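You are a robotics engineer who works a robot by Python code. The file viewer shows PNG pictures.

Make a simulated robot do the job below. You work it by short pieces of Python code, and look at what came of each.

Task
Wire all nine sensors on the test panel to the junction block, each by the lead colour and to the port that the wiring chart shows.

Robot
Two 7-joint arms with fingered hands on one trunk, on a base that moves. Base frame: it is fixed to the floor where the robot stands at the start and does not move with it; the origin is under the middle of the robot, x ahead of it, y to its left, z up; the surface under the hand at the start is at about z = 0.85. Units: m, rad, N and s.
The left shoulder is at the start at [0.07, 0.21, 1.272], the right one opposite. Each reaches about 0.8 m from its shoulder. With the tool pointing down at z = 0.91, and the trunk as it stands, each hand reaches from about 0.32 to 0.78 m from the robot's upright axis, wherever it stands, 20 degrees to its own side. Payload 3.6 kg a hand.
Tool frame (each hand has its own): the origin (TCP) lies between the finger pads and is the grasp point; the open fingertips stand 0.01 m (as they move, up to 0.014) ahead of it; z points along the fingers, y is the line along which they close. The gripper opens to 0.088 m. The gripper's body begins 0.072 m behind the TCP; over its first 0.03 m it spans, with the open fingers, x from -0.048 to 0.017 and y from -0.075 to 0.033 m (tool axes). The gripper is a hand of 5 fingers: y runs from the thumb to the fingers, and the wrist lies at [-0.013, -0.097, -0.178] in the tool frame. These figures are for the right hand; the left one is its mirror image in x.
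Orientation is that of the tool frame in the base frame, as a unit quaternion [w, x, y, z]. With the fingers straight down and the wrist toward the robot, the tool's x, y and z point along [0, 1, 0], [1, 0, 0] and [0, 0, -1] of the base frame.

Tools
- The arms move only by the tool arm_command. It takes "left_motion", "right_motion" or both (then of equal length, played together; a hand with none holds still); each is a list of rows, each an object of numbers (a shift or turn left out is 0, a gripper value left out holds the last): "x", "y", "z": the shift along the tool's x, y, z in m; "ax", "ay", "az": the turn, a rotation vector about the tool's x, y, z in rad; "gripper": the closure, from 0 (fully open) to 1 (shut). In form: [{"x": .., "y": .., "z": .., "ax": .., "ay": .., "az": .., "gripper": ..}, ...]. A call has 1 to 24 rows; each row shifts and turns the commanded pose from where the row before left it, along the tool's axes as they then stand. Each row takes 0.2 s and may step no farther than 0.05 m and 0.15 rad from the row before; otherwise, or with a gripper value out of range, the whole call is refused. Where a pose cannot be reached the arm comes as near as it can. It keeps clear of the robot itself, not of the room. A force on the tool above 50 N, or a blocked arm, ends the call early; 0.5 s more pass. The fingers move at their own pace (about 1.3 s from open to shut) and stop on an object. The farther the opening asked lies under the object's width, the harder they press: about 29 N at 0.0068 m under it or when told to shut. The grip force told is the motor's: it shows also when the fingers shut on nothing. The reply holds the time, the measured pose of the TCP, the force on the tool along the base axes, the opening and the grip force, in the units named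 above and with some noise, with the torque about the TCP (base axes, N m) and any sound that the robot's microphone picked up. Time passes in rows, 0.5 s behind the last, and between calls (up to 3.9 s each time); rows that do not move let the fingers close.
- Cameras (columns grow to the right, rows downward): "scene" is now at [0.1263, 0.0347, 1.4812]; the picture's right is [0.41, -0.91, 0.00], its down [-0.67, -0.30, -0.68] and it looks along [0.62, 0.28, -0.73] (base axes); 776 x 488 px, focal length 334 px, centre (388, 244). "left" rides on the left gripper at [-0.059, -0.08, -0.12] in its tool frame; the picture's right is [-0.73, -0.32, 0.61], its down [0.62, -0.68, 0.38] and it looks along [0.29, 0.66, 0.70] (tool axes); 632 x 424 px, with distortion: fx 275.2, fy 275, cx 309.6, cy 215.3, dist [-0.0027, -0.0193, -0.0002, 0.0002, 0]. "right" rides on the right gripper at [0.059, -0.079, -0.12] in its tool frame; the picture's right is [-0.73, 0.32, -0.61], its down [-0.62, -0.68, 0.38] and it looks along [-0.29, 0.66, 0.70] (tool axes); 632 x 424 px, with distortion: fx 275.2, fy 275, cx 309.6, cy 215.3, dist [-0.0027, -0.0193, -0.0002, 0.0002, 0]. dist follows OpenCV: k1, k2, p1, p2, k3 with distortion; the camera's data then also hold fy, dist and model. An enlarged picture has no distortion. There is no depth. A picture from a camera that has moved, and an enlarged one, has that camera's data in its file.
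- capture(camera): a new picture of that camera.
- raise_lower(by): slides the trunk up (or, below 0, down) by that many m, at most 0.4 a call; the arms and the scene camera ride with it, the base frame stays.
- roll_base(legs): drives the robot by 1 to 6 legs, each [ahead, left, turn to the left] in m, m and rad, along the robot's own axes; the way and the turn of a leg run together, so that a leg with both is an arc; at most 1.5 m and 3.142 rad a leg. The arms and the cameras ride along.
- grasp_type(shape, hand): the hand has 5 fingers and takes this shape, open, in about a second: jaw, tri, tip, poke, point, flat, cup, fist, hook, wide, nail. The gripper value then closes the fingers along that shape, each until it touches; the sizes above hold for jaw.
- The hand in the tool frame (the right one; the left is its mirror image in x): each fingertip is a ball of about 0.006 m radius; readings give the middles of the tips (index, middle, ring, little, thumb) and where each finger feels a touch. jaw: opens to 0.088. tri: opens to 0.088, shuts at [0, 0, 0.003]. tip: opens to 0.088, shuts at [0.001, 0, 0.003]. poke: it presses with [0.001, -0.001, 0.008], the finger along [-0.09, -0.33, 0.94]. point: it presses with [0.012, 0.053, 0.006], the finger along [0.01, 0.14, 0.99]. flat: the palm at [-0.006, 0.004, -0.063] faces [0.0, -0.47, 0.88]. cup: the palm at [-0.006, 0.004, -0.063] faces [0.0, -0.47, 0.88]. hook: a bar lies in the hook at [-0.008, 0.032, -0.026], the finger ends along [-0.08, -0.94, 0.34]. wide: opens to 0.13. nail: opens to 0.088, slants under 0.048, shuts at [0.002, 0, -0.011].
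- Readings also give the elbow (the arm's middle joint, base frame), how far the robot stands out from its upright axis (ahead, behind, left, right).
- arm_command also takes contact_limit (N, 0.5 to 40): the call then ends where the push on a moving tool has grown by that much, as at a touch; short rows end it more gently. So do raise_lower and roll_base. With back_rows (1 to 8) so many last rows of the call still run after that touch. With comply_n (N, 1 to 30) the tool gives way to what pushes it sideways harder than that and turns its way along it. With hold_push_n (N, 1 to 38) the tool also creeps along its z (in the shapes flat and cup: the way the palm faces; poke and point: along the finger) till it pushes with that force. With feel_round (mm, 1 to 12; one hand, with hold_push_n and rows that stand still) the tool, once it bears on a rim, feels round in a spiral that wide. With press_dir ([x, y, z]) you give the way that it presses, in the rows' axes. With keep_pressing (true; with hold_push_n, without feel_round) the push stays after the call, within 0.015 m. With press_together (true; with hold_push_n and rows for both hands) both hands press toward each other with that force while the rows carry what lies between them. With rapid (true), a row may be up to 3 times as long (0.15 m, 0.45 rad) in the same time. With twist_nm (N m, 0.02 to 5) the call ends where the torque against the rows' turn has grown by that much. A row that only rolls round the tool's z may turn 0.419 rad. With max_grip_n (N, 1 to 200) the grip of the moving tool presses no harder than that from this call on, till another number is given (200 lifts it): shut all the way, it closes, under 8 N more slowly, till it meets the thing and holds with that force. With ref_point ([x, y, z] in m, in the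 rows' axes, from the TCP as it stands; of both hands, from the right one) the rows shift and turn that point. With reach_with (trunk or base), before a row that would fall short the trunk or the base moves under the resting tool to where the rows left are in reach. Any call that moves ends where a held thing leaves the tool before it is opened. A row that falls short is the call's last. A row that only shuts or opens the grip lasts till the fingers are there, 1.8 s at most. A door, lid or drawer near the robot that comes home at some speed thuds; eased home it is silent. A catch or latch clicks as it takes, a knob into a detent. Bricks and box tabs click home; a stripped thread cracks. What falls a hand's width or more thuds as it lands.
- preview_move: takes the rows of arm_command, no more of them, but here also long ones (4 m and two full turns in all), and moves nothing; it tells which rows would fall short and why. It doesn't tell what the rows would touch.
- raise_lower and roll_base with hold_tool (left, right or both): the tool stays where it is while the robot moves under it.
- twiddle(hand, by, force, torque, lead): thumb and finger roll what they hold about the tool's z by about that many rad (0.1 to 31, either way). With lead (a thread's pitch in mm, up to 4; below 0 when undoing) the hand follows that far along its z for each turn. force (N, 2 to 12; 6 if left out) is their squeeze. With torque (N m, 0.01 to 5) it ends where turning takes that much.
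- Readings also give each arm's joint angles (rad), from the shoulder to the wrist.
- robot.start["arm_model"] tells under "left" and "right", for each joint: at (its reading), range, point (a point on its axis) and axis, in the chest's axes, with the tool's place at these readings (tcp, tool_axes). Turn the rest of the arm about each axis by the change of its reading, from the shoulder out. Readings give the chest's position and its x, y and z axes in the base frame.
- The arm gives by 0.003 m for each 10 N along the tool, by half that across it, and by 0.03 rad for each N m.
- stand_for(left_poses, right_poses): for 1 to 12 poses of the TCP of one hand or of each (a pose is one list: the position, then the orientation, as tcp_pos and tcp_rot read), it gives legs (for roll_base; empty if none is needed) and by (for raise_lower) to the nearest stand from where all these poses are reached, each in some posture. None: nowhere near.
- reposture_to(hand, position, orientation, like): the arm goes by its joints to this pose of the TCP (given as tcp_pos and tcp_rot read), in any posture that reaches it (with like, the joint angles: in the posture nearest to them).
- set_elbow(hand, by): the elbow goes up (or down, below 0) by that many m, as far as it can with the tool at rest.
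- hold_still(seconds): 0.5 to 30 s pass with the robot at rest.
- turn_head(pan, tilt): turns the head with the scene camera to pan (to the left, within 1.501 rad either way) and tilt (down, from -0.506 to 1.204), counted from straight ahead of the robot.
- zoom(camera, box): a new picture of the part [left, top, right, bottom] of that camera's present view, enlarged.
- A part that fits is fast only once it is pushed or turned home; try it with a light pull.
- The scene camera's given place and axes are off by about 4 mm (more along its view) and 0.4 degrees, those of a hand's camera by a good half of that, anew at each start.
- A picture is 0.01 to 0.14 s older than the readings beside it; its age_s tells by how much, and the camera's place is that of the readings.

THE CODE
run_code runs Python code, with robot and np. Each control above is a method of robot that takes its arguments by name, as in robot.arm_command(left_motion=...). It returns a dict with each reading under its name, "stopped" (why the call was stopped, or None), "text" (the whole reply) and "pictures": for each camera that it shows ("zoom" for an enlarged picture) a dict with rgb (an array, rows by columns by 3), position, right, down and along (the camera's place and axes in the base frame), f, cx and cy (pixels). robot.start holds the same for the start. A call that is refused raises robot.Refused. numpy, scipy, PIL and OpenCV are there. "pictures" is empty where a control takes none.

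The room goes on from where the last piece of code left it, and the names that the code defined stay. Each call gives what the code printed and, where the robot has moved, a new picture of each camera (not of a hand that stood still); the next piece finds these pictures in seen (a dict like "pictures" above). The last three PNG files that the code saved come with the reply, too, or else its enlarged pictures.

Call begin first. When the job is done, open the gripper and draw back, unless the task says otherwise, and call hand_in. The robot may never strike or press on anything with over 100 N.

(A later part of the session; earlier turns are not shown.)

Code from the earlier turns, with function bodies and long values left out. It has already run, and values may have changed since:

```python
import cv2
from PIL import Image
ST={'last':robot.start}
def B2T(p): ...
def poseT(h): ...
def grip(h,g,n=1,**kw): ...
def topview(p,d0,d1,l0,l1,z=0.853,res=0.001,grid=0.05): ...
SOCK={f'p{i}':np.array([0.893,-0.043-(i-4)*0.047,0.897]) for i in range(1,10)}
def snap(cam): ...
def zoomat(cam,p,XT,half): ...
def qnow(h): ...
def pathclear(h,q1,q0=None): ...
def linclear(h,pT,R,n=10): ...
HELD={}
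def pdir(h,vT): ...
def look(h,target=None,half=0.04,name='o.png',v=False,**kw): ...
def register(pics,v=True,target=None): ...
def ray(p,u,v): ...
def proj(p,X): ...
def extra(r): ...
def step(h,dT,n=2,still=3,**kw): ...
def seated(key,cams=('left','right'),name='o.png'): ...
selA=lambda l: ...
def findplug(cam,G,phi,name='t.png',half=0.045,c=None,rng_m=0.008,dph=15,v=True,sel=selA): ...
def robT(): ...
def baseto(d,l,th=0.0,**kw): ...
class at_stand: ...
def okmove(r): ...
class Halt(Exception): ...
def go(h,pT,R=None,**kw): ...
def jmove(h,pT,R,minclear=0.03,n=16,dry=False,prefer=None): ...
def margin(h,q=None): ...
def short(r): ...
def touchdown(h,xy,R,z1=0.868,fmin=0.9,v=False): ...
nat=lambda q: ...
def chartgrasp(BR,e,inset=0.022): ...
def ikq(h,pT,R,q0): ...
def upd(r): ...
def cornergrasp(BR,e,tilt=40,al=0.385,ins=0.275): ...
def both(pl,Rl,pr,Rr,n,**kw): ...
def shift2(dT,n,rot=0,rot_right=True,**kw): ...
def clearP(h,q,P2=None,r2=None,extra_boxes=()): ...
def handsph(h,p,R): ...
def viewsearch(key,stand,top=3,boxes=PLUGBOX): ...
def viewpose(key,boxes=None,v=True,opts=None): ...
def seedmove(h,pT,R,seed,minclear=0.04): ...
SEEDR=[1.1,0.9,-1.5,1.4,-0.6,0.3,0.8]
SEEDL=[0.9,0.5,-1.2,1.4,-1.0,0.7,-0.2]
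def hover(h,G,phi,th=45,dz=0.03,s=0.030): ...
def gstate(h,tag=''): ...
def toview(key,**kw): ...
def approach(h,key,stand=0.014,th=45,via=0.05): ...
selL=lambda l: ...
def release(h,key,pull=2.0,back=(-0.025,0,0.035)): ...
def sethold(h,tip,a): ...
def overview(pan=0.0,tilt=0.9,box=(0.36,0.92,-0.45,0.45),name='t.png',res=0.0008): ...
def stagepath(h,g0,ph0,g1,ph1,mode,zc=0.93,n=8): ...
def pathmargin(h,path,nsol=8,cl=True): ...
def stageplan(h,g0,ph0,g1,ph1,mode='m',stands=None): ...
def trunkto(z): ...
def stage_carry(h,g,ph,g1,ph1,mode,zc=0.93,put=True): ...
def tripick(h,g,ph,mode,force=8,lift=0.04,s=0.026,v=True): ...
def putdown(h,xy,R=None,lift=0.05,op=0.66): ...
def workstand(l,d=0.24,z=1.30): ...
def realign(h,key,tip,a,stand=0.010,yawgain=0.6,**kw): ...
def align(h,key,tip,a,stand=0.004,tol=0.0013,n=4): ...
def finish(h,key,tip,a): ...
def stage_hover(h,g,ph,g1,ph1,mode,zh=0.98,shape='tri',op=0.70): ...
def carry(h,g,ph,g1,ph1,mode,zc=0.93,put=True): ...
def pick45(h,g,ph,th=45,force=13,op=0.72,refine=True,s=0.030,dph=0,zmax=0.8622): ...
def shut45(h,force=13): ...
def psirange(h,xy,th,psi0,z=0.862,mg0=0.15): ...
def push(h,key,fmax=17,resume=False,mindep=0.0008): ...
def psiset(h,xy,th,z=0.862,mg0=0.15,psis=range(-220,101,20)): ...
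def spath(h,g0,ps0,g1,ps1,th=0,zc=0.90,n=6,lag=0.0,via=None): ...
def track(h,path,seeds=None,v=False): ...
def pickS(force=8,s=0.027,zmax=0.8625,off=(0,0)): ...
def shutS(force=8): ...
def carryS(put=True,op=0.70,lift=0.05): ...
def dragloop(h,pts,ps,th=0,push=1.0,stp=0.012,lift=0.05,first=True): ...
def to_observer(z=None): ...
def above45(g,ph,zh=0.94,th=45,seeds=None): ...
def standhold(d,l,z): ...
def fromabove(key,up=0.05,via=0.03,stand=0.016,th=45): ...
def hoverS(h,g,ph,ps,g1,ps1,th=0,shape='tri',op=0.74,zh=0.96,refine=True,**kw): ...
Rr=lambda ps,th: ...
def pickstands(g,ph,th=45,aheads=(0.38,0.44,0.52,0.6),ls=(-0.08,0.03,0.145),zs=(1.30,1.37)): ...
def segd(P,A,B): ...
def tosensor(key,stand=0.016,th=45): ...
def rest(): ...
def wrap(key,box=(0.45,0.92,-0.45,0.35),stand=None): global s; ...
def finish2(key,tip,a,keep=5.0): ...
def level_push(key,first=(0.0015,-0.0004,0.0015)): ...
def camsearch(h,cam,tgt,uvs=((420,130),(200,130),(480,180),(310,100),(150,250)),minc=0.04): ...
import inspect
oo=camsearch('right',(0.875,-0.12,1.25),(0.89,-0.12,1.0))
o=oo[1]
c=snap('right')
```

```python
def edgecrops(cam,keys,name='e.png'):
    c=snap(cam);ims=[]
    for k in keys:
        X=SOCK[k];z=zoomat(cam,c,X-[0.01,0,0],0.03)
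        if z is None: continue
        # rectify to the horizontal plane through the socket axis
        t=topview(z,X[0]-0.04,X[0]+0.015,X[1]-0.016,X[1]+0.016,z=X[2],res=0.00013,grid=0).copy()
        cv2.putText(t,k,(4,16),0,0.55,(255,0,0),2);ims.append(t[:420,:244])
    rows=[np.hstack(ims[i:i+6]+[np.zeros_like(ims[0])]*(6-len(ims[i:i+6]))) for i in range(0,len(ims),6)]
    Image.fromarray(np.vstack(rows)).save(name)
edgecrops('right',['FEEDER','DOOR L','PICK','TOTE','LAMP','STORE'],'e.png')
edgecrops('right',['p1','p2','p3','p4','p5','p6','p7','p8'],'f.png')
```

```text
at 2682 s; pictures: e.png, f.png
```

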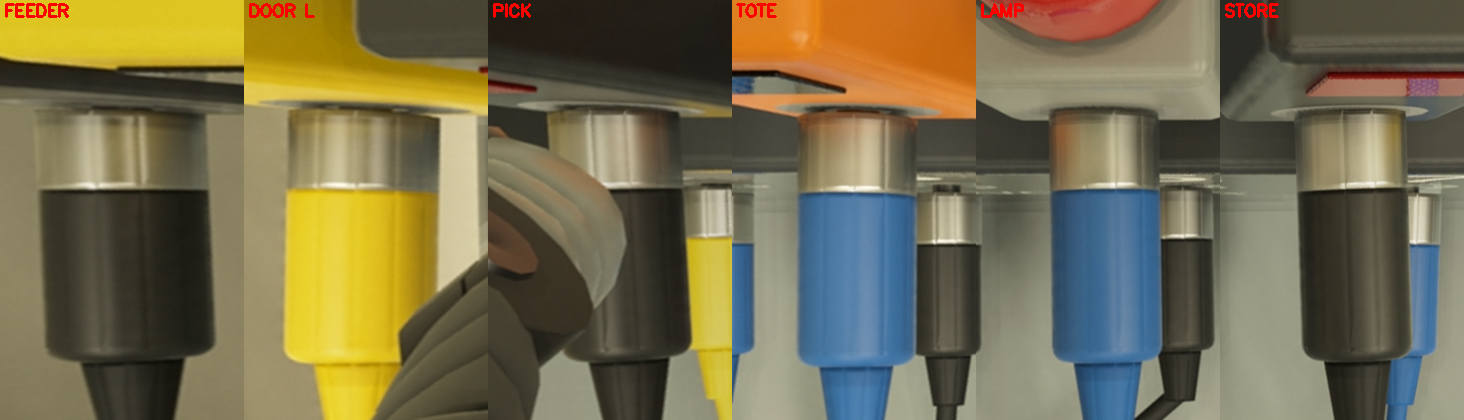

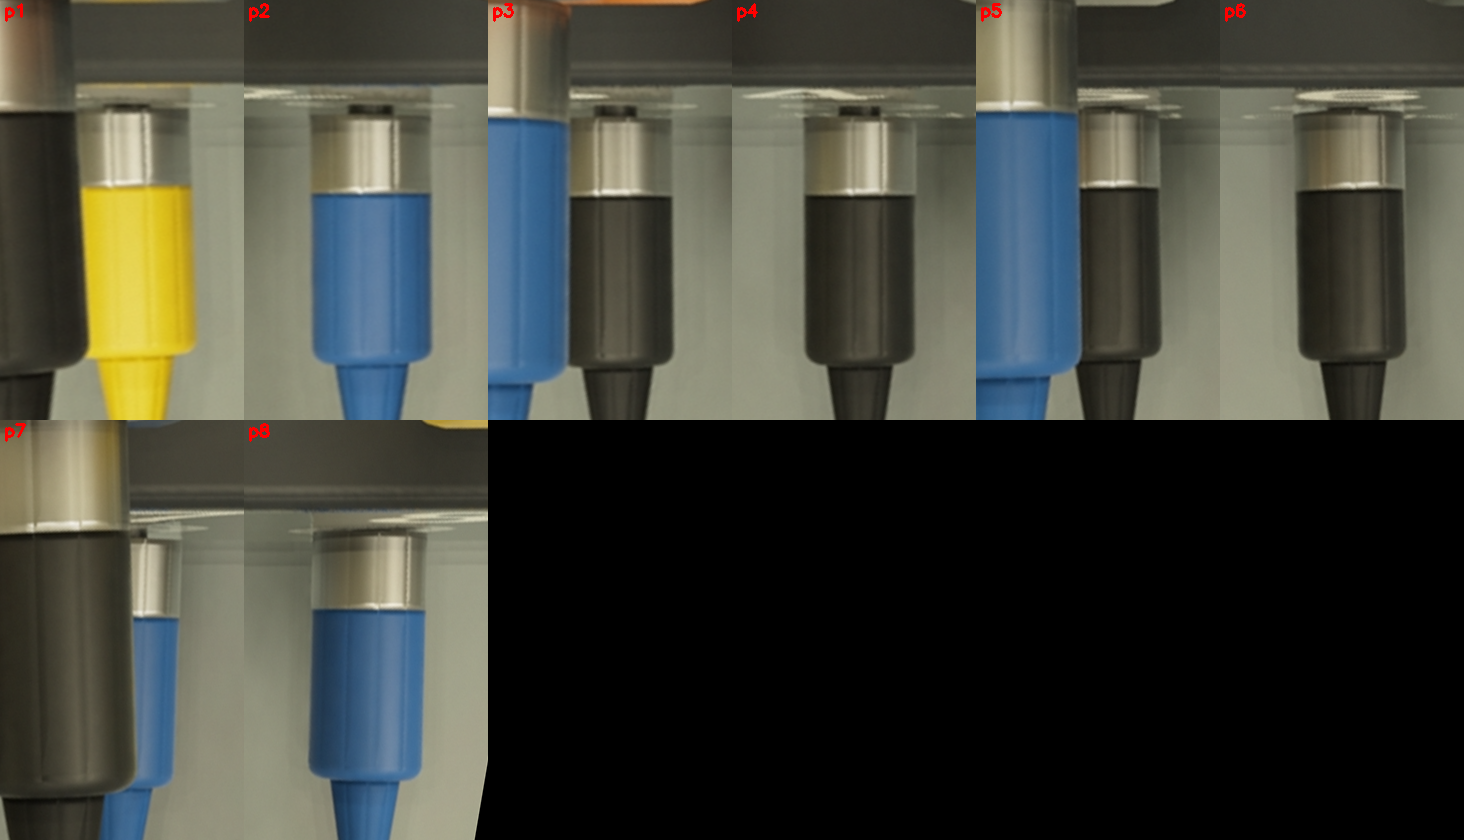

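```python
p,R=poseT('right')
print(linclear('right',p+[0,-0.16,0],R))
```

```text
((0.067, 'panel'), np.float64(0.17), np.float64(0.0), array([ 1.57,  0.77, -1.83,  0.95, -1.24,  1.24, -0.42]))
at 2682 s; pictures: none, as the robot has not moved
```

```python
p,R=poseT('right');go('right',p+[0,-0.16,0],R,step=0.02)
upd(robot.hold_still(seconds=0.8))
edgecrops('right',['LAMP','STORE','DOOR R','OUTLET','SPEED','p5','p6','p7','p8','p9','p4','p3'],'e.png')
```

```text
at 2685 s; pictures: scene, right, e.png
```

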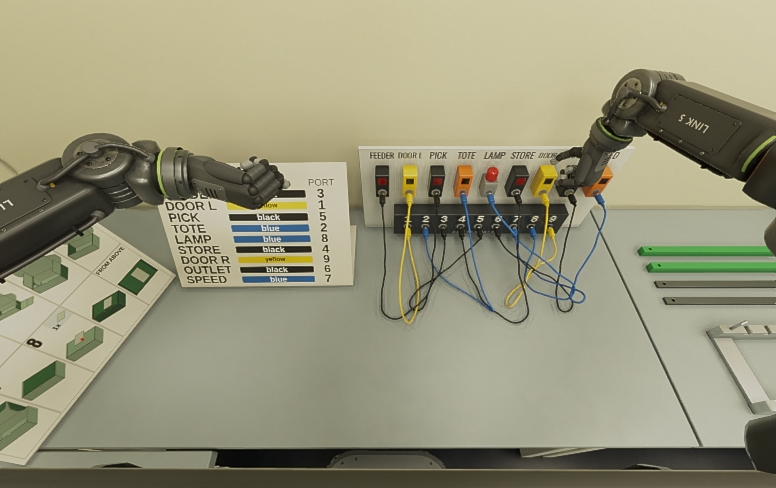

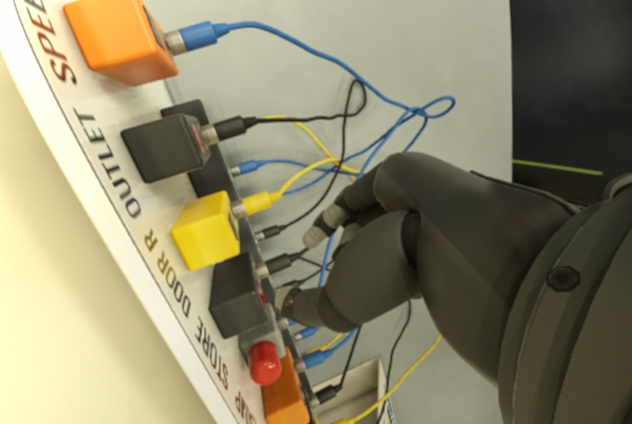

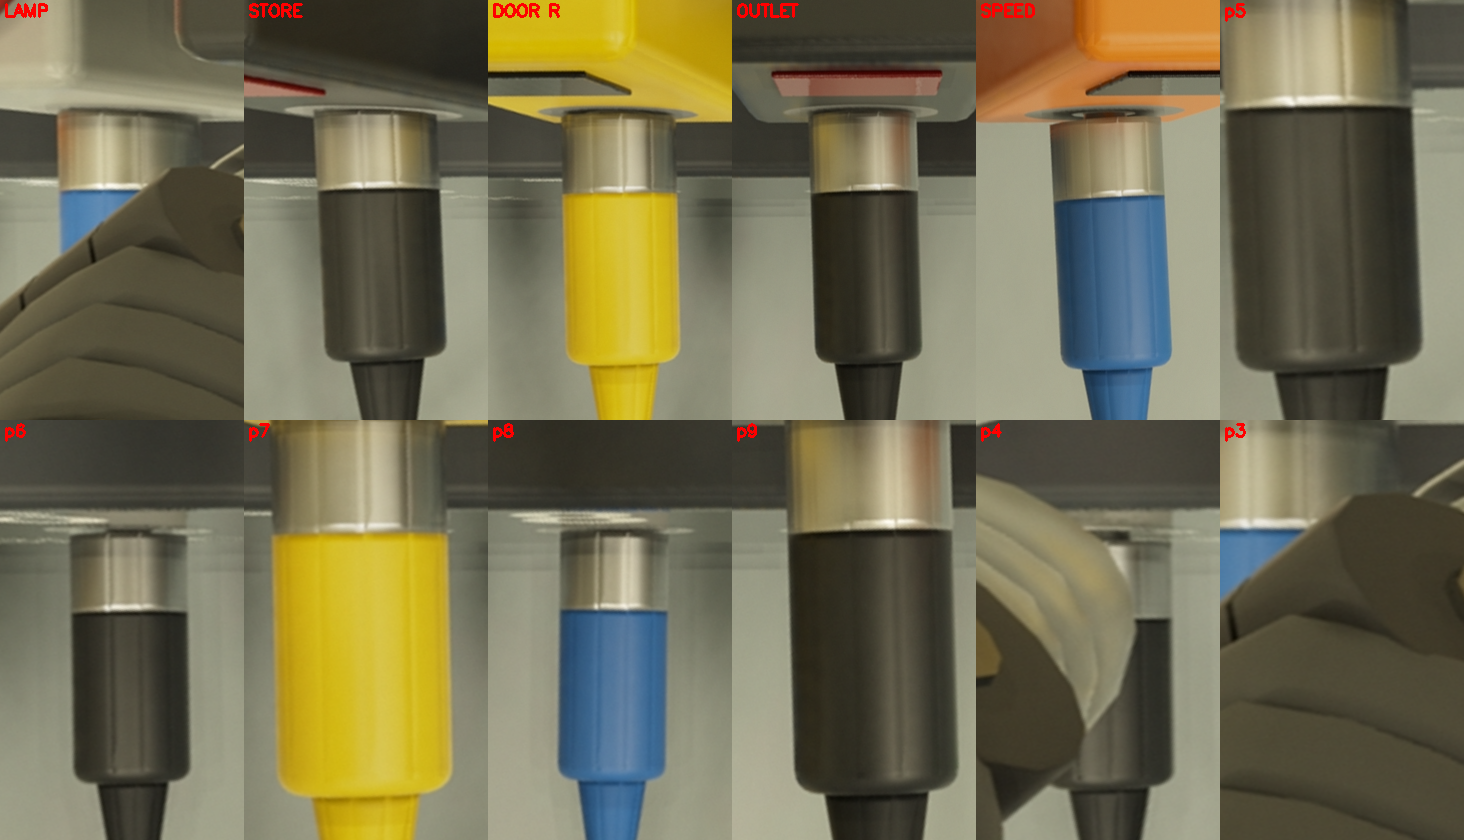

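```python
p,R=poseT('right');go('right',p+[0,0.035,0],R,step=0.02)
upd(robot.hold_still(seconds=0.8))
edgecrops('right',['p4','p5','p6','p7','p8','p9'],'e.png')
print({k:v.round(4).tolist() for k,v in SOCK.items()})
```

```text
{'p1': [0.8924, 0.0933, 0.9031], 'p2': [0.8926, 0.0471, 0.9031], 'p3': [0.8929, 0.001, 0.9031], 'p4': [0.8932, -0.0452, 0.9031], 'p5': [0.8934, -0.0914, 0.9031], 'p6': [0.8937, -0.1376, 0.9031], 'p7': [0.894, -0.1837, 0.9031], 'p8': [0.8942, -0.2299, 0.9031], 'p9': [0.8945, -0.2761, 0.9031], 'FEEDER': [0.8959, 0.157, 1.0236], 'DOOR L': [0.8963, 0.0948, 1.0236], 'PICK': [0.8967, 0.0327, 1.0236], 'TOTE': [0.897, -0.0294, 1.0236], 'LAMP': [0.8974, -0.0916, 1.0236], 'STORE': [0.8977, -0.1537, 1.0236], 'DOOR R': [0.8981, -0.2158, 1.0236], 'OUTLET': [0.8985, -0.278, 1.0236], 'SPEED': [0.8988, -0.3401, 1.0236]}
at 2687 s; pictures: scene, right, e.png
```

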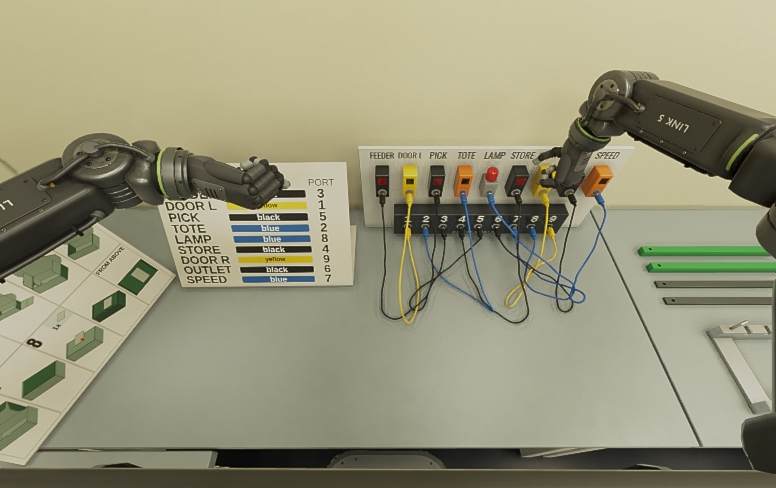

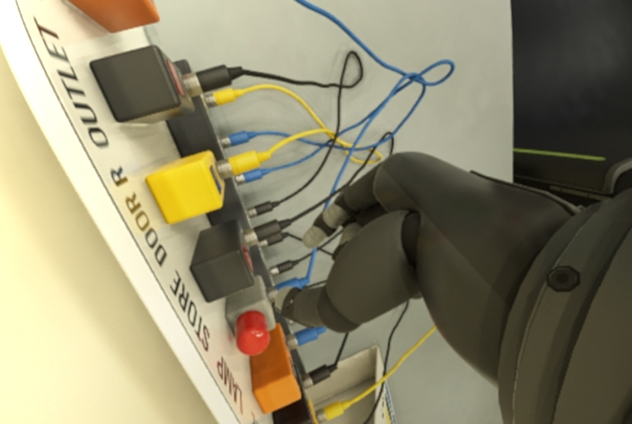

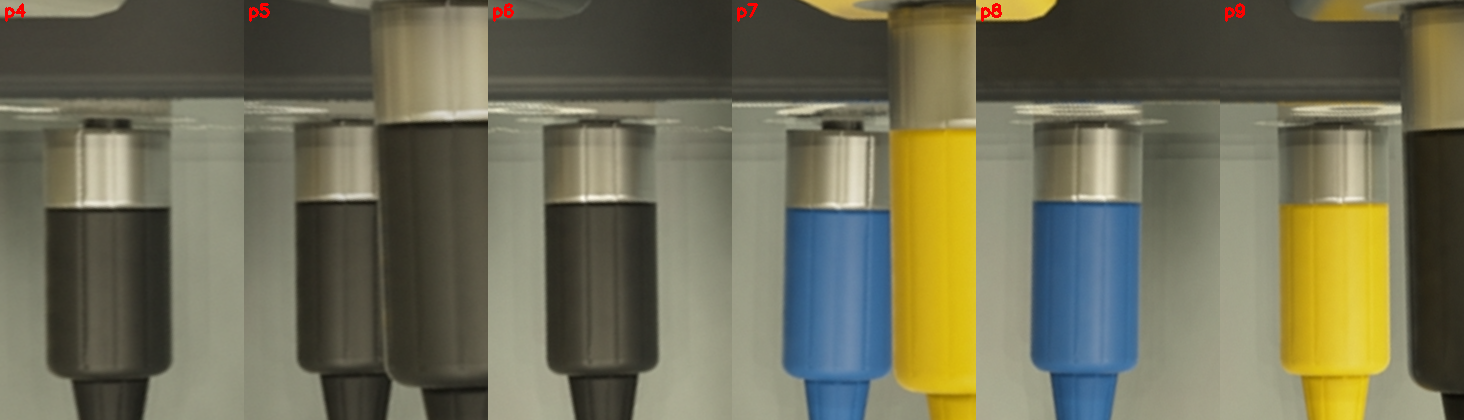

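```python
print(HELD['right'],SEEDR,SEEDL,robT())
X=SOCK['SPEED'];R=Rr(0,45)
path=[(X+[-0.07,0,0.08],R),(X+[-0.045,0,0.035],R),(X+[-0.022,0,0],R)]
print(track('right',path,v=True)[:3])
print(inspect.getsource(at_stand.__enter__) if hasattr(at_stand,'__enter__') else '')
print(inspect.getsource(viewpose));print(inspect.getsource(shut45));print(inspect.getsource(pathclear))
```

```text
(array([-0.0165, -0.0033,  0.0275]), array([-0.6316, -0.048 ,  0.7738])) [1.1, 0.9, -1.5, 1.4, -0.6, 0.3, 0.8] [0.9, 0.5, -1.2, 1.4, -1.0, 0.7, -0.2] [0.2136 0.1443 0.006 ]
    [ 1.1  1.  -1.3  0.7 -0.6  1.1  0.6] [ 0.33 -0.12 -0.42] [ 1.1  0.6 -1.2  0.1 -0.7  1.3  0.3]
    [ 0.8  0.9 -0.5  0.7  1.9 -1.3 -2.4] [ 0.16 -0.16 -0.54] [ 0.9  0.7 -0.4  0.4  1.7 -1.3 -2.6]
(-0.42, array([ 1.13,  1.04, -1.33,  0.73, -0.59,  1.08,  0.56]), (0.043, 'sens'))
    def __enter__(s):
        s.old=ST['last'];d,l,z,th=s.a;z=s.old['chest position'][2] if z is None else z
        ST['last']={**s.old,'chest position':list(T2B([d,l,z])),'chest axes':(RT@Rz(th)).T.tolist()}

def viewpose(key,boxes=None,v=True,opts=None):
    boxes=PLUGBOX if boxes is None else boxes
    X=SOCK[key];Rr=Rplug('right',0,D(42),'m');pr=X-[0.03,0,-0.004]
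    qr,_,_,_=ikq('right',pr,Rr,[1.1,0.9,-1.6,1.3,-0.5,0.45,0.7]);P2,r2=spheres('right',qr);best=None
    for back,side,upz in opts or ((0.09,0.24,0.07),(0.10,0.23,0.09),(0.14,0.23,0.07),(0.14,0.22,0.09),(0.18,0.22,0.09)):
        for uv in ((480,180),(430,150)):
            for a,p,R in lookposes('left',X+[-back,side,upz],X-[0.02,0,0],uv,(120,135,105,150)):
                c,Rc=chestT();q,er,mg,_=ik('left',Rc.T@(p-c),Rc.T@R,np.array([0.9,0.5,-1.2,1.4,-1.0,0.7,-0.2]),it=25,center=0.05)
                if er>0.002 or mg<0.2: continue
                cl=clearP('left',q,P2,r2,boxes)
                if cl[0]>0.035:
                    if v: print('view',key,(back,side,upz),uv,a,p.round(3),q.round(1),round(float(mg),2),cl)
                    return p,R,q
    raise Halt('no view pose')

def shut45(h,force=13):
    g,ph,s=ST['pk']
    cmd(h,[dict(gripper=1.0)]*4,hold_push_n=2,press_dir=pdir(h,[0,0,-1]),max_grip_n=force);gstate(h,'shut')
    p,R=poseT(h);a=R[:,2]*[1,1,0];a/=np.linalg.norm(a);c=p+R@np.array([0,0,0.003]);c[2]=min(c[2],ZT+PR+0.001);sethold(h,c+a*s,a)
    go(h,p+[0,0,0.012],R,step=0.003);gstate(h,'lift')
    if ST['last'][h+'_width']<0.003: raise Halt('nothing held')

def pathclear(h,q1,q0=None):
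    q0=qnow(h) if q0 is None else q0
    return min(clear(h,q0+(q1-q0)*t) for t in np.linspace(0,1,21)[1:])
at 2687 s; pictures: none, as the robot has not moved
```

```python
for st in [(0.24,-0.06,1.33),(0.28,-0.06,1.33),(0.28,-0.06,1.385),(0.24,0.0,1.33),(0.28,0.0,1.3)]:
    with at_stand(*st):
        for k in ['SPEED','DOOR R','TOTE','p7','p4','p2']:
            X=SOCK[k];R=Rr(0,45)
            path=[(X+[-0.07,0,0.06],R),(X+[-0.045,0,0.035],R),(X+[-0.022,0,0],R)]
            print(st,k,track('right',path,seeds=[SEEDR])[:3])
```

```text
(0.24, -0.06, 1.33) SPEED (0.83, array([ 1.14,  1.16, -1.36,  1.64, -1.17,  0.53,  1.4 ]), (0.015, 'sens'))
(0.24, -0.06, 1.33) DOOR R (0.17, array([ 1.89,  0.79, -2.4 ,  1.78, -0.28, -0.04,  0.97]), (0.016, 'sens'))
(0.24, -0.06, 1.33) TOTE (0.76, array([ 1.37,  0.48, -1.67,  1.68,  0.72, -0.58, -0.22]), (0.017, 'sens'))
(0.24, -0.06, 1.33) p7 (0.54, array([ 1.35,  0.73, -2.03,  1.58, -0.09, -0.11,  0.5 ]), (0.019, 'block'))
(0.24, -0.06, 1.33) p4 (0.66, array([ 1.13,  0.44, -1.71,  1.49,  0.42, -0.39, -0.12]), (0.019, 'block'))
(0.24, -0.06, 1.33) p2 (0.37, array([ 1.04,  0.18, -1.57,  1.3 ,  0.44, -0.5 , -0.24]), (0.02, 'block'))
(0.28, -0.06, 1.33) SPEED (0.71, array([ 1.1 ,  1.28, -1.36,  1.81, -1.23,  0.47,  1.47]), (0.015, 'sens'))
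(0.28, -0.06, 1.33) DOOR R (0.29, array([ 1.83,  0.94, -2.28,  1.95,  0.56, -0.16,  0.02]), (0.016, 'sens'))
(0.28, -0.06, 1.33) TOTE (0.66, array([ 1.29,  0.53, -1.6 ,  1.85,  0.6 , -0.7 , -0.15]), (0.017, 'sens'))
(0.28, -0.06, 1.33) p7 (0.7, array([ 1.22,  0.85, -1.87,  1.75,  0.22, -0.21,  0.07]), (0.019, 'block'))
(0.28, -0.06, 1.33) p4 (0.76, array([ 1.01,  0.51, -1.6 ,  1.66,  0.33, -0.51, -0.14]), (0.019, 'block'))
(0.28, -0.06, 1.33) p2 (0.49, array([ 0.96,  0.24, -1.53,  1.48,  0.31, -0.61, -0.17]), (0.02, 'block'))
(0.28, -0.06, 1.385) SPEED (0.79, array([ 0.97,  1.22, -1.36,  1.72, -1.14,  0.39,  1.29]), (0.015, 'sens'))
(0.28, -0.06, 1.385) DOOR R (0.45, array([ 1.56,  0.94, -2.11,  1.87,  0.38, -0.16,  0.06]), (0.016, 'sens'))
(0.28, -0.06, 1.385) TOTE (0.75, array([ 1.15,  0.51, -1.59,  1.77,  0.48, -0.64, -0.16]), (0.017, 'sens'))
(0.28, -0.06, 1.385) p7 (0.74, array([ 1.07,  0.78, -1.82,  1.59, -0.14, -0.15,  0.35]), (0.019, 'block'))
(0.28, -0.06, 1.385) p4 (0.66, array([ 0.93,  0.45, -1.62,  1.5 ,  0.18, -0.4 , -0.06]), (0.019, 'block'))
(0.28, -0.06, 1.385) p2 (0.37, array([ 0.87,  0.19, -1.54,  1.31,  0.2 , -0.49, -0.15]), (0.02, 'block'))
(0.24, 0.0, 1.33) SPEED (0.7, array([ 1.09,  1.21, -1.3 ,  1.5 , -0.94,  0.64,  1.12]), (0.015, 'sens'))
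(0.24, 0.0, 1.33) DOOR R (0.78, array([ 1.21,  1.07, -1.46,  1.74, -1.49,  0.45,  1.77]), (0.016, 'sens'))
(0.24, 0.0, 1.33) TOTE (0.76, array([ 1.47,  0.63, -1.8 ,  1.76,  0.77, -0.45, -0.22]), (0.017, 'sens'))
(0.24, 0.0, 1.33) p7 (0.64, array([ 1.29,  0.87, -1.93,  1.55, -0.92,  0.05,  1.23]), (0.019, 'block'))
(0.24, 0.0, 1.33) p4 (0.68, array([ 1.23,  0.59, -1.84,  1.56,  0.35, -0.28,  0.02]), (0.019, 'block'))
(0.24, 0.0, 1.33) p2 (0.57, array([ 1.09,  0.36, -1.65,  1.44,  0.44, -0.44, -0.17]), (0.02, 'block'))
(0.28, 0.0, 1.3) SPEED (0.77, array([ 1.11,  1.36, -1.29,  1.71, -0.98,  0.62,  1.22]), (0.015, 'sens'))
(0.28, 0.0, 1.3) DOOR R (0.57, array([ 1.24,  1.2 , -1.44,  1.94, -1.61,  0.48,  1.95]), (0.016, 'sens'))
(0.28, 0.0, 1.3) TOTE (0.55, array([ 1.4 ,  0.72, -1.63,  1.96,  0.75, -0.63, -0.24]), (0.017, 'sens'))
(0.28, 0.0, 1.3) p7 (0.44, array([ 1.47,  0.97, -2.12,  1.8 , -0.13, -0.08,  0.5 ]), (0.019, 'block'))
(0.28, 0.0, 1.3) p4 (0.72, array([ 1.12,  0.7 , -1.65,  1.8 ,  0.43, -0.46, -0.17]), (0.019, 'block'))
(0.28, 0.0, 1.3) p2 (0.71, array([ 1.05,  0.44, -1.57,  1.68,  0.38, -0.61, -0.16]), (0.02, 'block'))
at 2687 s; pictures: none, as the robot has not moved
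```

```python
p,R=poseT('right');go('right',p+[-0.08,0,0.06],R,step=0.02)
baseto(0.24,0.0);trunkto(1.35)
X=SOCK['SPEED'];R=Rr(0,45)
seedmove('right',X+[-0.12,0,0.13],R,[1.09,1.21,-1.3,1.5,-0.94,0.64,1.12])
print(poseT('left')[0],ST['last']['right_shape'],ST['last']['right_width'])
go('right',X+[-0.045,0,0.035],R,step=0.02)
upd(robot.hold_still(seconds=0.6))
seated('SPEED',cams=('right',),name='o.png')
```

```text
base [ 0.2427 -0.0045  0.005 ] None {}
trunk 1.3501 None
seedmove right [ 1.1   1.43 -1.25  1.8  -1.01  0.63  1.29] 0.0 0.71 (0.126, 'sens')
  -> [ 1.22  1.45 -1.35  1.81 -0.99  0.64  1.29] None
[0.7364 0.1397 1.2322] tip 0.0299
seated SPEED depth mm [ 5.8 -1.3  0.4] [ 2.9 -0.2] 133 0.8
at 2697 s; pictures: scene, right, left, o.png
```

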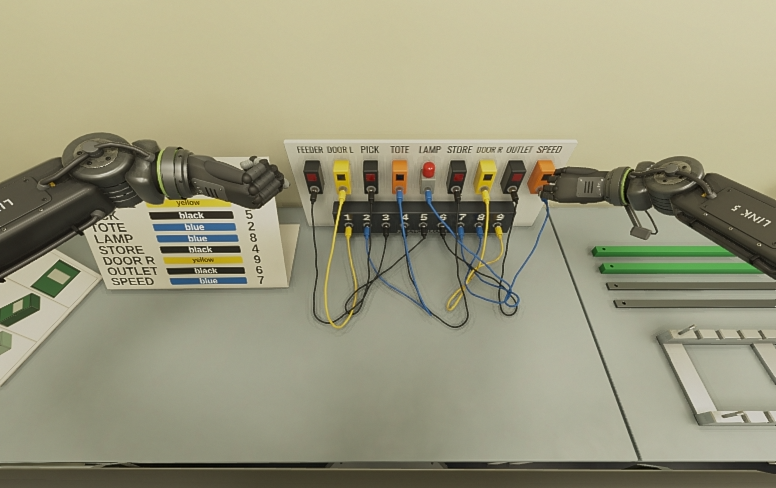

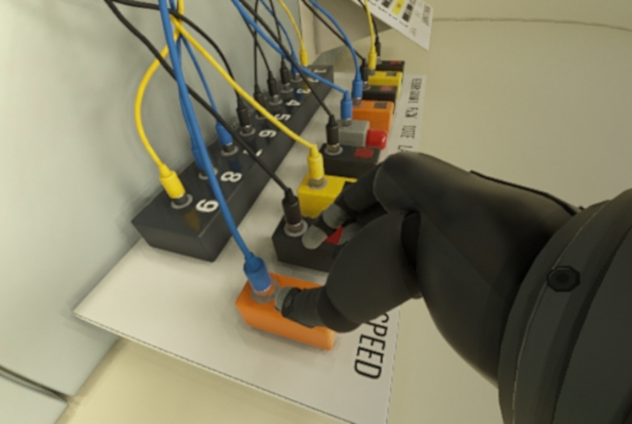

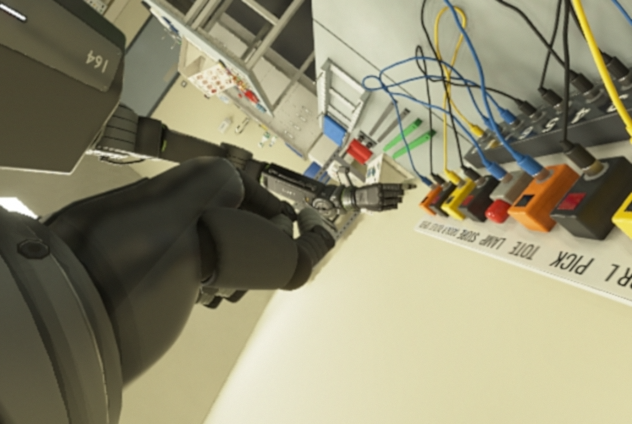

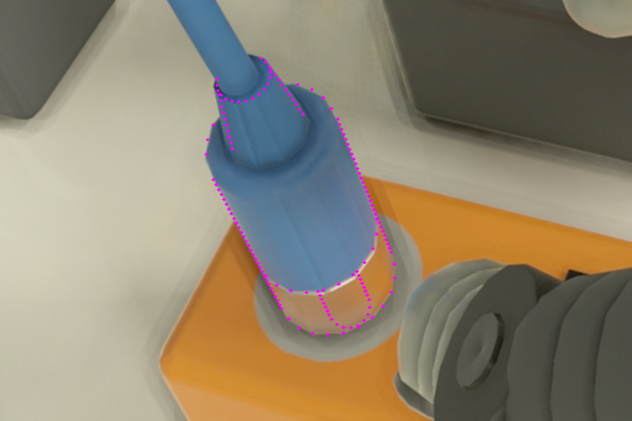

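```python
def atplug(key,R=None):
    R=Rr(0,45) if R is None else R
    return SOCK[key]+[-0.023,0,0.0]-R@np.array([0.001,0,0.002]),R
p,R=atplug('SPEED');go('right',p,R,step=0.005,contact_limit=3)
r=upd(robot.hold_still(seconds=0.6));print(poseT('right')[0]-p,B2T(r['right_mean force']).round(1),r.get('right_touch'))
ims=[]
for cam in ('right','scene','left'):
    c=snap(cam);z=zoomat(cam,c,SOCK['SPEED']-[0.02,0,0],0.04)
    if z is not None: ims.append(z['rgb'][:421,:632])
Image.fromarray(np.hstack(ims)).save('o.png')
```

```text
[ 0.0013 -0.      0.0017] [0.1 0.5 0.1] None
at 2700 s; pictures: scene, right, o.png
```

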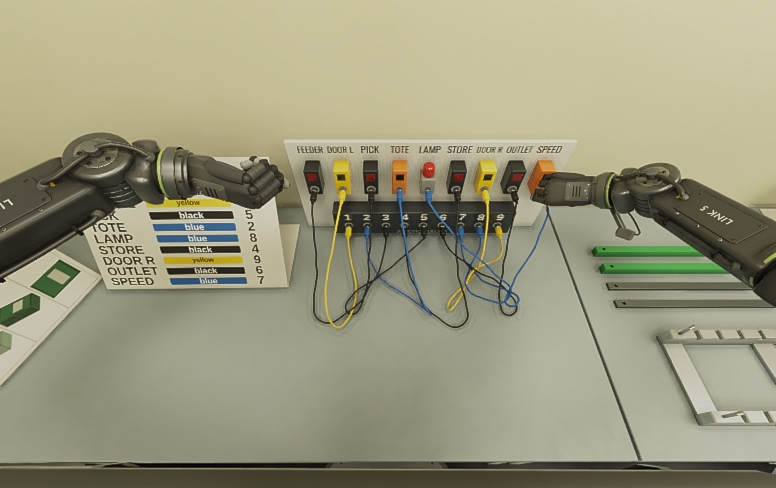

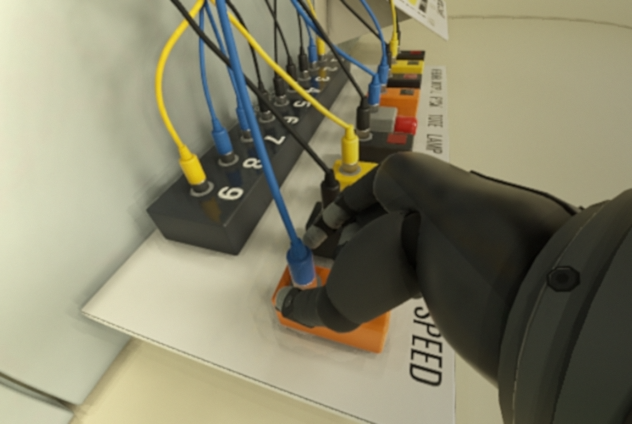

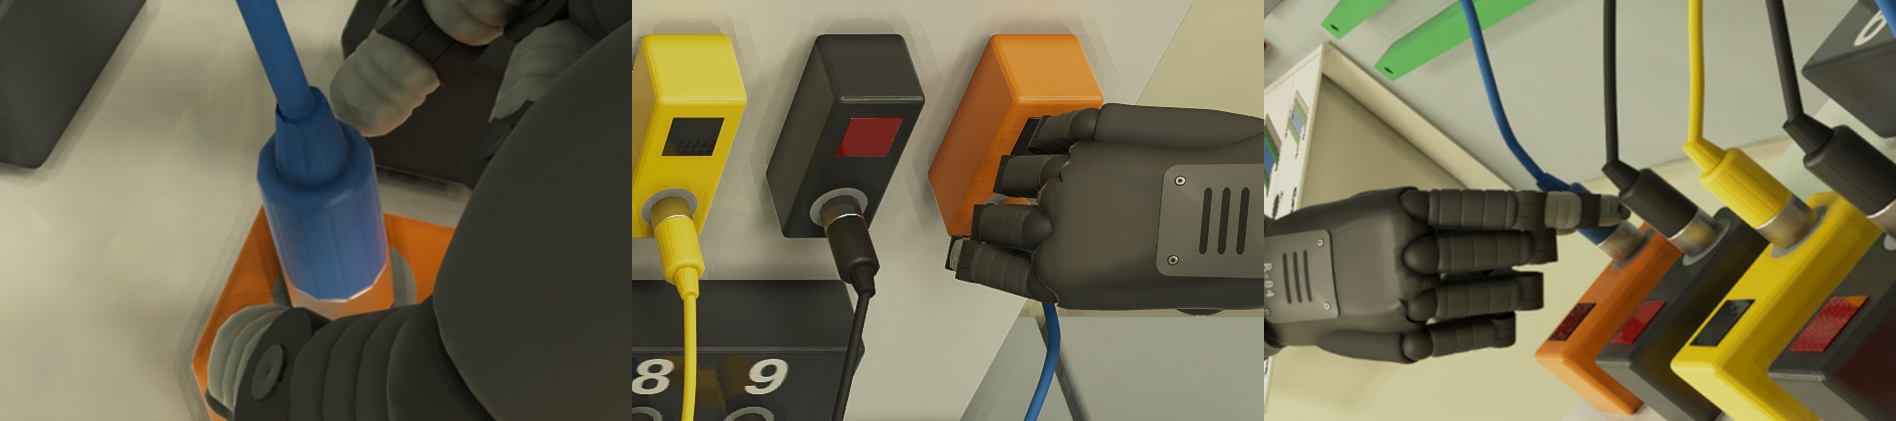

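```python
def repush(h='right',fmax=13):
    grip(h,1.0,4,max_grip_n=13);r,F=step(h,[0,0,0],n=1,still=3);print('shut',r[h+'_width'],F.round(1));p0=poseT(h)[0];log=[]
    if r[h+'_width']<0.006: grip(h,0.68,3);raise Halt('not on the plug')
    for i in range(14):
        lat=np.clip(F[1:]*0.00025,-0.001,0.001)*(np.abs(F[1:])>1.2)
        r,F=step(h,[0.002 if -F[0]<fmax-4 else 0.001,lat[0],lat[1]],n=2,still=3,contact_limit=9);log.append((round(float((poseT(h)[0]-p0)[0]*1000),1),F.round(1).tolist(),r.get('heard'),r['stopped']))
        if -F[0]>fmax or r['stopped'] or (poseT(h)[0]-p0)[0]>0.012: break
    for l in log: print(l)
    for i in range(8):
        if F[0]>-2.5: break
        r,F=step(h,[-0.002,0,0],n=1,still=3)
    print('eased',F.round(1));grip(h,0.68,3)
repush()
p,R=poseT('right');go('right',p+[-0.025,0,0.035],R,step=0.01)
go('right',p+[-0.09,0,0.14],R,step=0.02)
oo=camsearch('right',(0.875,-0.27,1.25),(0.89,-0.27,1.0))
for o in oo[:6]: print(o[0],o[1],o[2],o[3],o[4].round(3),o[6].round(2),pathclear('right',o[6]))
```

```text
shut 0.0089 [-0.5  1.4  0.2]
(1.5, [-2.6, 0.7, -0.2], None, None)
(2.0, [-5.2, 1.6, 0.1], None, None)
(2.8, [-8.5, 1.3, 0.1], None, None)
(1.9, [-9.1, 1.7, -0.2], None, None)
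(3.9, [-11.4, 1.7, -0.1], None, None)
(4.4, [-14.4, 1.0, -0.4], None, None)
eased [-2.5  0.7  0. ]
0.29 (0.043, 'panel') (212, 130) 60 [ 0.907 -0.191  1.12 ] [ 1.69  0.53 -1.92  1.17 -1.34  1.12  0.57] (0.041, 'panel')
0.23 (0.067, 'panel') (212, 130) 30 [ 0.864 -0.189  1.118] [ 1.67  0.66 -1.86  1.34 -1.34  1.19  0.08] (0.067, 'panel')
0.22 (0.052, 'box1') (322, 100) 0 [ 0.831 -0.201  1.118] [ 1.38  0.86 -1.49  1.37 -1.33  1.19 -1.17] (0.052, 'sens')
at 2720 s; pictures: scene, right
```

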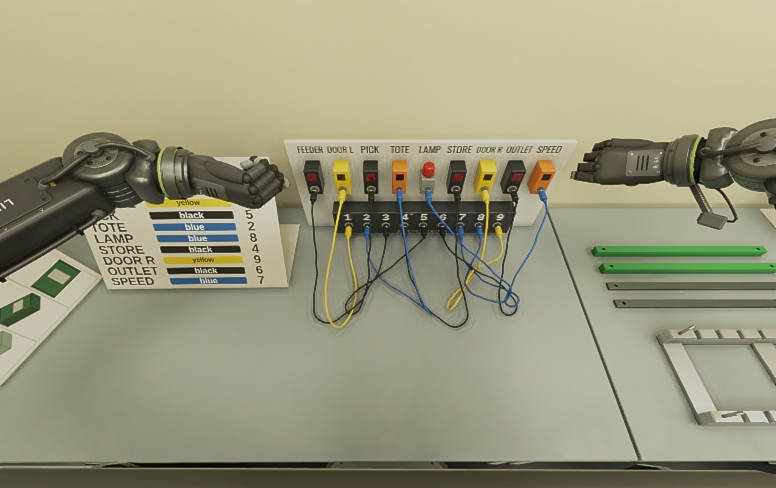

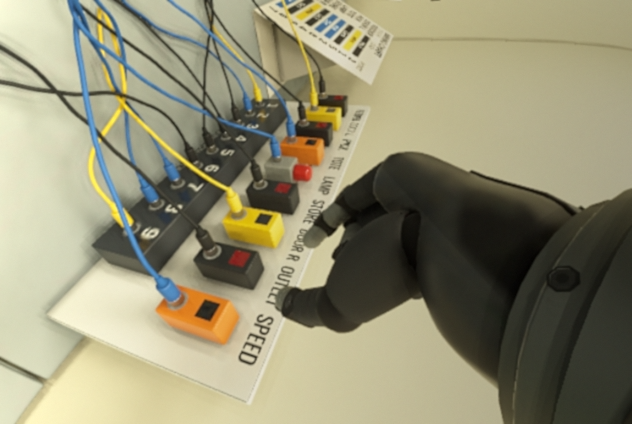

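```python
o=oo[1];ST['edgepose']=(o[4].copy(),o[5].copy(),o[6].copy())
seedmove('right',o[4],o[5],o[6]);upd(robot.hold_still(seconds=0.8))
edgecrops('right',['TOTE','LAMP','STORE','DOOR R','OUTLET','SPEED'],'e.png')
```

```text
seedmove right [ 1.68  0.66 -1.88  1.34 -1.33  1.18  0.08] 0.0 0.23 (0.067, 'panel')
  -> [ 1.69  0.69 -1.86  1.38 -1.34  1.19  0.09] None
at 2723 s; pictures: scene, right, e.png
```

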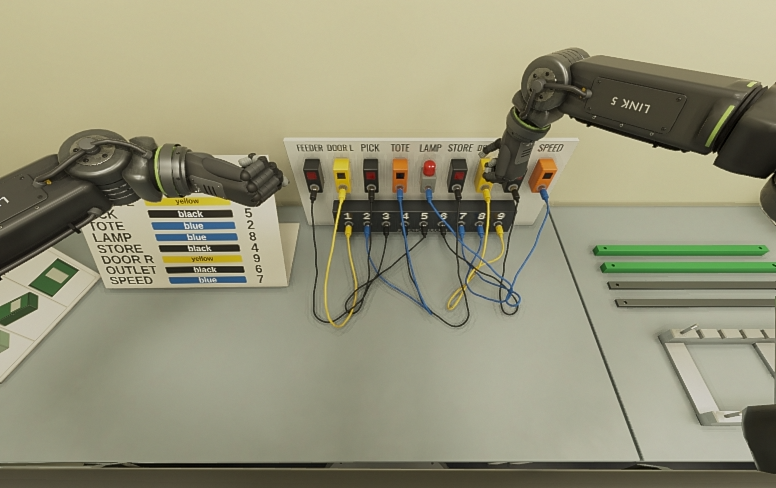

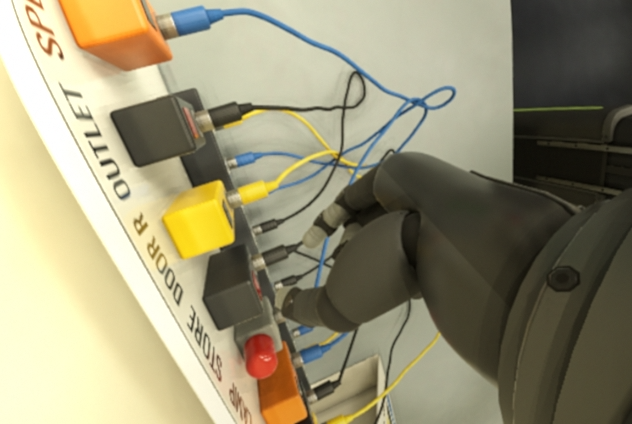

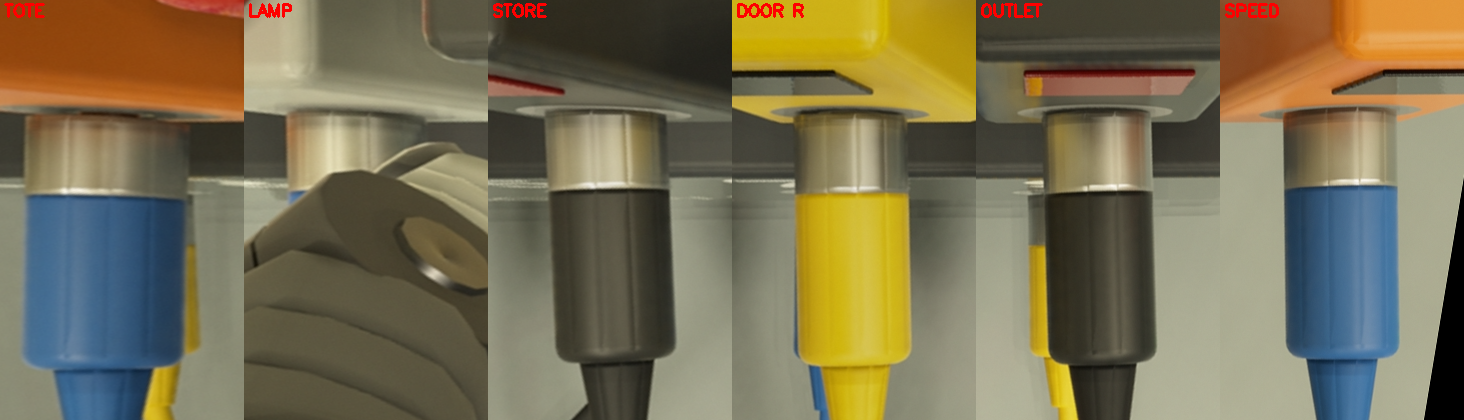

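```python
p,R=poseT('left');tg=np.array([0.62,0.36,1.26]);print(linclear('left',tg,R))
go('left',tg,R)
p,R=poseT('right');go('right',p+[-0.07,0,0.05],R,step=0.02)
X=SOCK['OUTLET'];R=Rr(0,45)
seedmove('right',X+[-0.10,0,0.12],R,[1.09,1.21,-1.3,1.5,-0.94,0.64,1.12])
def homesensor(key):
    p,R=atplug(key)
    cl=linclear('right',p+[-0.035,0,0.05],R);print(key,cl)
    if cl[0][0]<0.02 or cl[1]<0.12 or cl[2]>0.002: raise Halt('path')
    go('right',p+[-0.035,0,0.05],R,step=0.02);go('right',p+[-0.015,0,0.025],R,step=0.01)
    go('right',p,R,step=0.005,contact_limit=3)
    r=upd(robot.hold_still(seconds=0.5));e=poseT('right')[0]-p
    if np.abs(e).max()>0.0015: go('right',p,R,step=0.005,contact_limit=3)
    repush()
    p,R=poseT('right');go('right',p+[-0.02,0,0.028],R,step=0.01);go('right',p+[-0.04,0,0.055],R,step=0.015)
homesensor('OUTLET');homesensor('DOOR R')
```

```text
((0.185, 'chart'), np.float64(0.03), np.float64(0.0), array([ 0.69,  1.86, -1.04,  1.79,  0.02,  1.39, -0.56]))
seedmove right [ 1.19  1.3  -1.33  1.85 -1.28  0.56  1.59] 0.0 0.66 (0.133, 'sens')
  -> [ 1.21  1.3  -1.34  1.86 -1.28  0.56  1.6 ] None
OUTLET ((0.068, 'sens'), np.float64(0.69), np.float64(0.0), array([ 0.94,  1.11, -1.14,  1.6 , -1.27,  0.57,  1.4 ]))
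shut 0.0112 [ 1.8 -0.3  0.3]
(1.2, [-1.3, -0.5, 0.2], None, None)
(1.5, [-4.0, 0.1, 0.8], None, None)
(2.9, [-7.6, 0.3, 0.1], None, None)
(4.0, [-9.6, 0.9, 0.4], None, None)
(4.4, [-11.0, 0.3, 0.4], None, None)
(5.1, [-13.2, 0.5, -0.0], None, None)
eased [-2.2  0.7  0.9]
DOOR R ((0.068, 'sens'), np.float64(0.84), np.float64(0.0), array([ 0.96,  1.01, -1.21,  1.67, -1.57,  0.51,  1.72]))
shut 0.0072 [ 0.1  1.5 -0.2]
(0.4, [-2.1, 1.2, 0.4], None, None)
(-0.5, [-4.4, 1.4, 0.6], None, None)
(-0.0, [-7.1, 0.8, 0.2], None, None)
(1.1, [-10.2, 0.9, -0.3], None, None)
(3.0, [-10.7, 1.2, 1.2], None, None)
(2.8, [-11.0, 1.0, 1.3], None, None)
(3.0, [-13.2, 1.1, 0.9], None, None)
eased [-0.3  0.7 -0.2]
at 2779 s; pictures: scene, right, left
```

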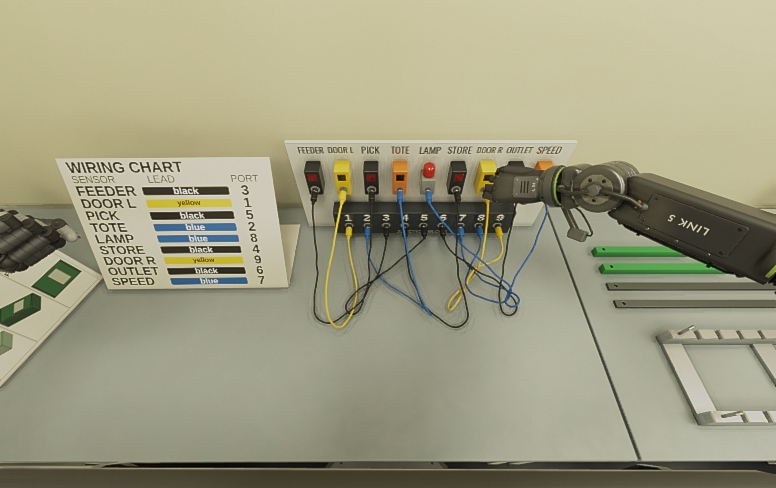

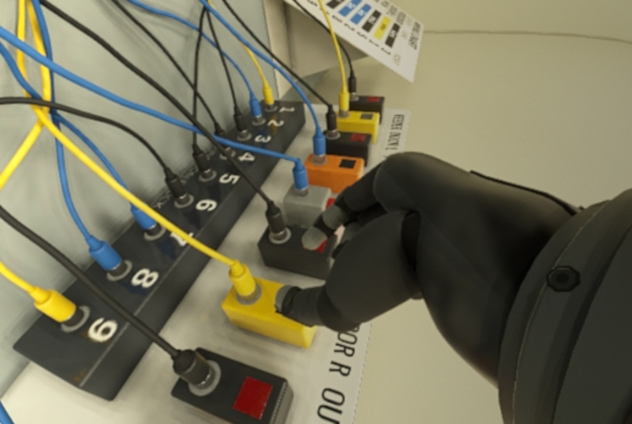

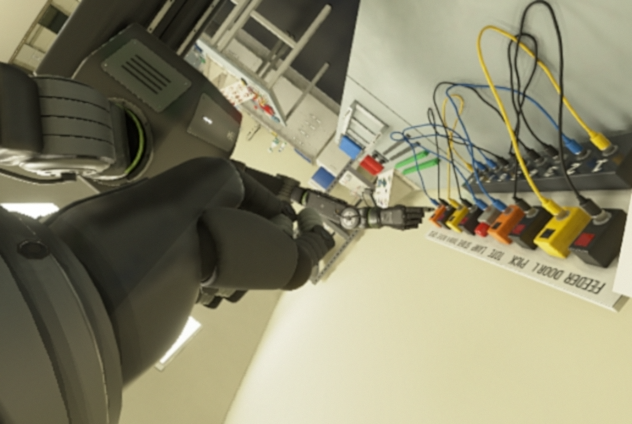

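```python
for k in ['STORE','LAMP','TOTE','PICK']: homesensor(k)
```

```text
STORE ((0.068, 'sens'), np.float64(0.75), np.float64(0.0), array([ 0.81,  0.84, -0.97,  1.73, -1.93,  0.66,  1.97]))
shut 0.0064 [0.3 1.9 0. ]
(0.5, [-2.8, 1.1, -0.0], None, None)
(0.9, [-5.0, 2.5, -0.1], None, None)
(2.2, [-9.5, 2.2, 0.2], None, None)
(2.5, [-10.6, 1.9, 0.2], None, None)
(2.0, [-14.0, 0.9, -0.2], None, None)
eased [ 0.2  1.1 -0.3]
LAMP ((0.069, 'sens'), np.float64(0.6), np.float64(0.0), array([ 0.72,  0.62, -0.83,  1.73, -2.17,  0.82,  2.07]))
shut 0.008 [0.2 0.7 0. ]
(-0.8, [-2.5, 0.7, -0.3], None, None)
(0.6, [-5.5, 0.9, -0.3], None, None)
(1.2, [-9.1, 0.7, 0.5], None, None)
(1.8, [-10.3, 1.1, 0.2], None, None)
(2.2, [-11.7, 2.2, -0.2], None, None)
(3.9, [-14.5, 1.6, 0.0], None, None)
eased [-1.   1.   0.4]
TOTE ((0.069, 'sens'), np.float64(0.52), np.float64(0.0), array([ 0.72,  0.45, -0.84,  1.69, -2.35,  0.88,  2.15]))
shut 0.0065 [0.8 0.3 0.2]
(0.1, [-1.3, 0.3, -0.1], None, None)
(0.6, [-4.1, 0.5, 0.5], None, None)
(1.2, [-6.6, 1.9, 0.0], None, None)
(2.2, [-8.4, 1.3, 0.0], None, None)
(2.4, [-12.0, 0.6, -0.1], None, None)
(3.9, [-14.3, 0.4, 0.0], None, None)
eased [0.8 1.  0.3]
PICK ((0.069, 'sens'), np.float64(0.38), np.float64(0.0), array([ 0.76,  0.29, -0.89,  1.62, -2.48,  0.91,  2.24]))
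shut 0.0089 [ 0.7  0.1 -0.2]
(1.1, [-2.8, 0.2, 0.3], None, None)
(1.6, [-5.5, 0.5, -0.1], None, None)
(2.5, [-8.4, 1.1, 0.1], None, None)
(4.8, [-12.1, 1.1, 0.2], None, None)
(4.8, [-12.0, 1.0, 0.8], None, None)
(4.2, [-13.3, 0.7, -0.0], None, None)
eased [-2.1  1.6  0.3]
at 2874 s; pictures: scene, right
```

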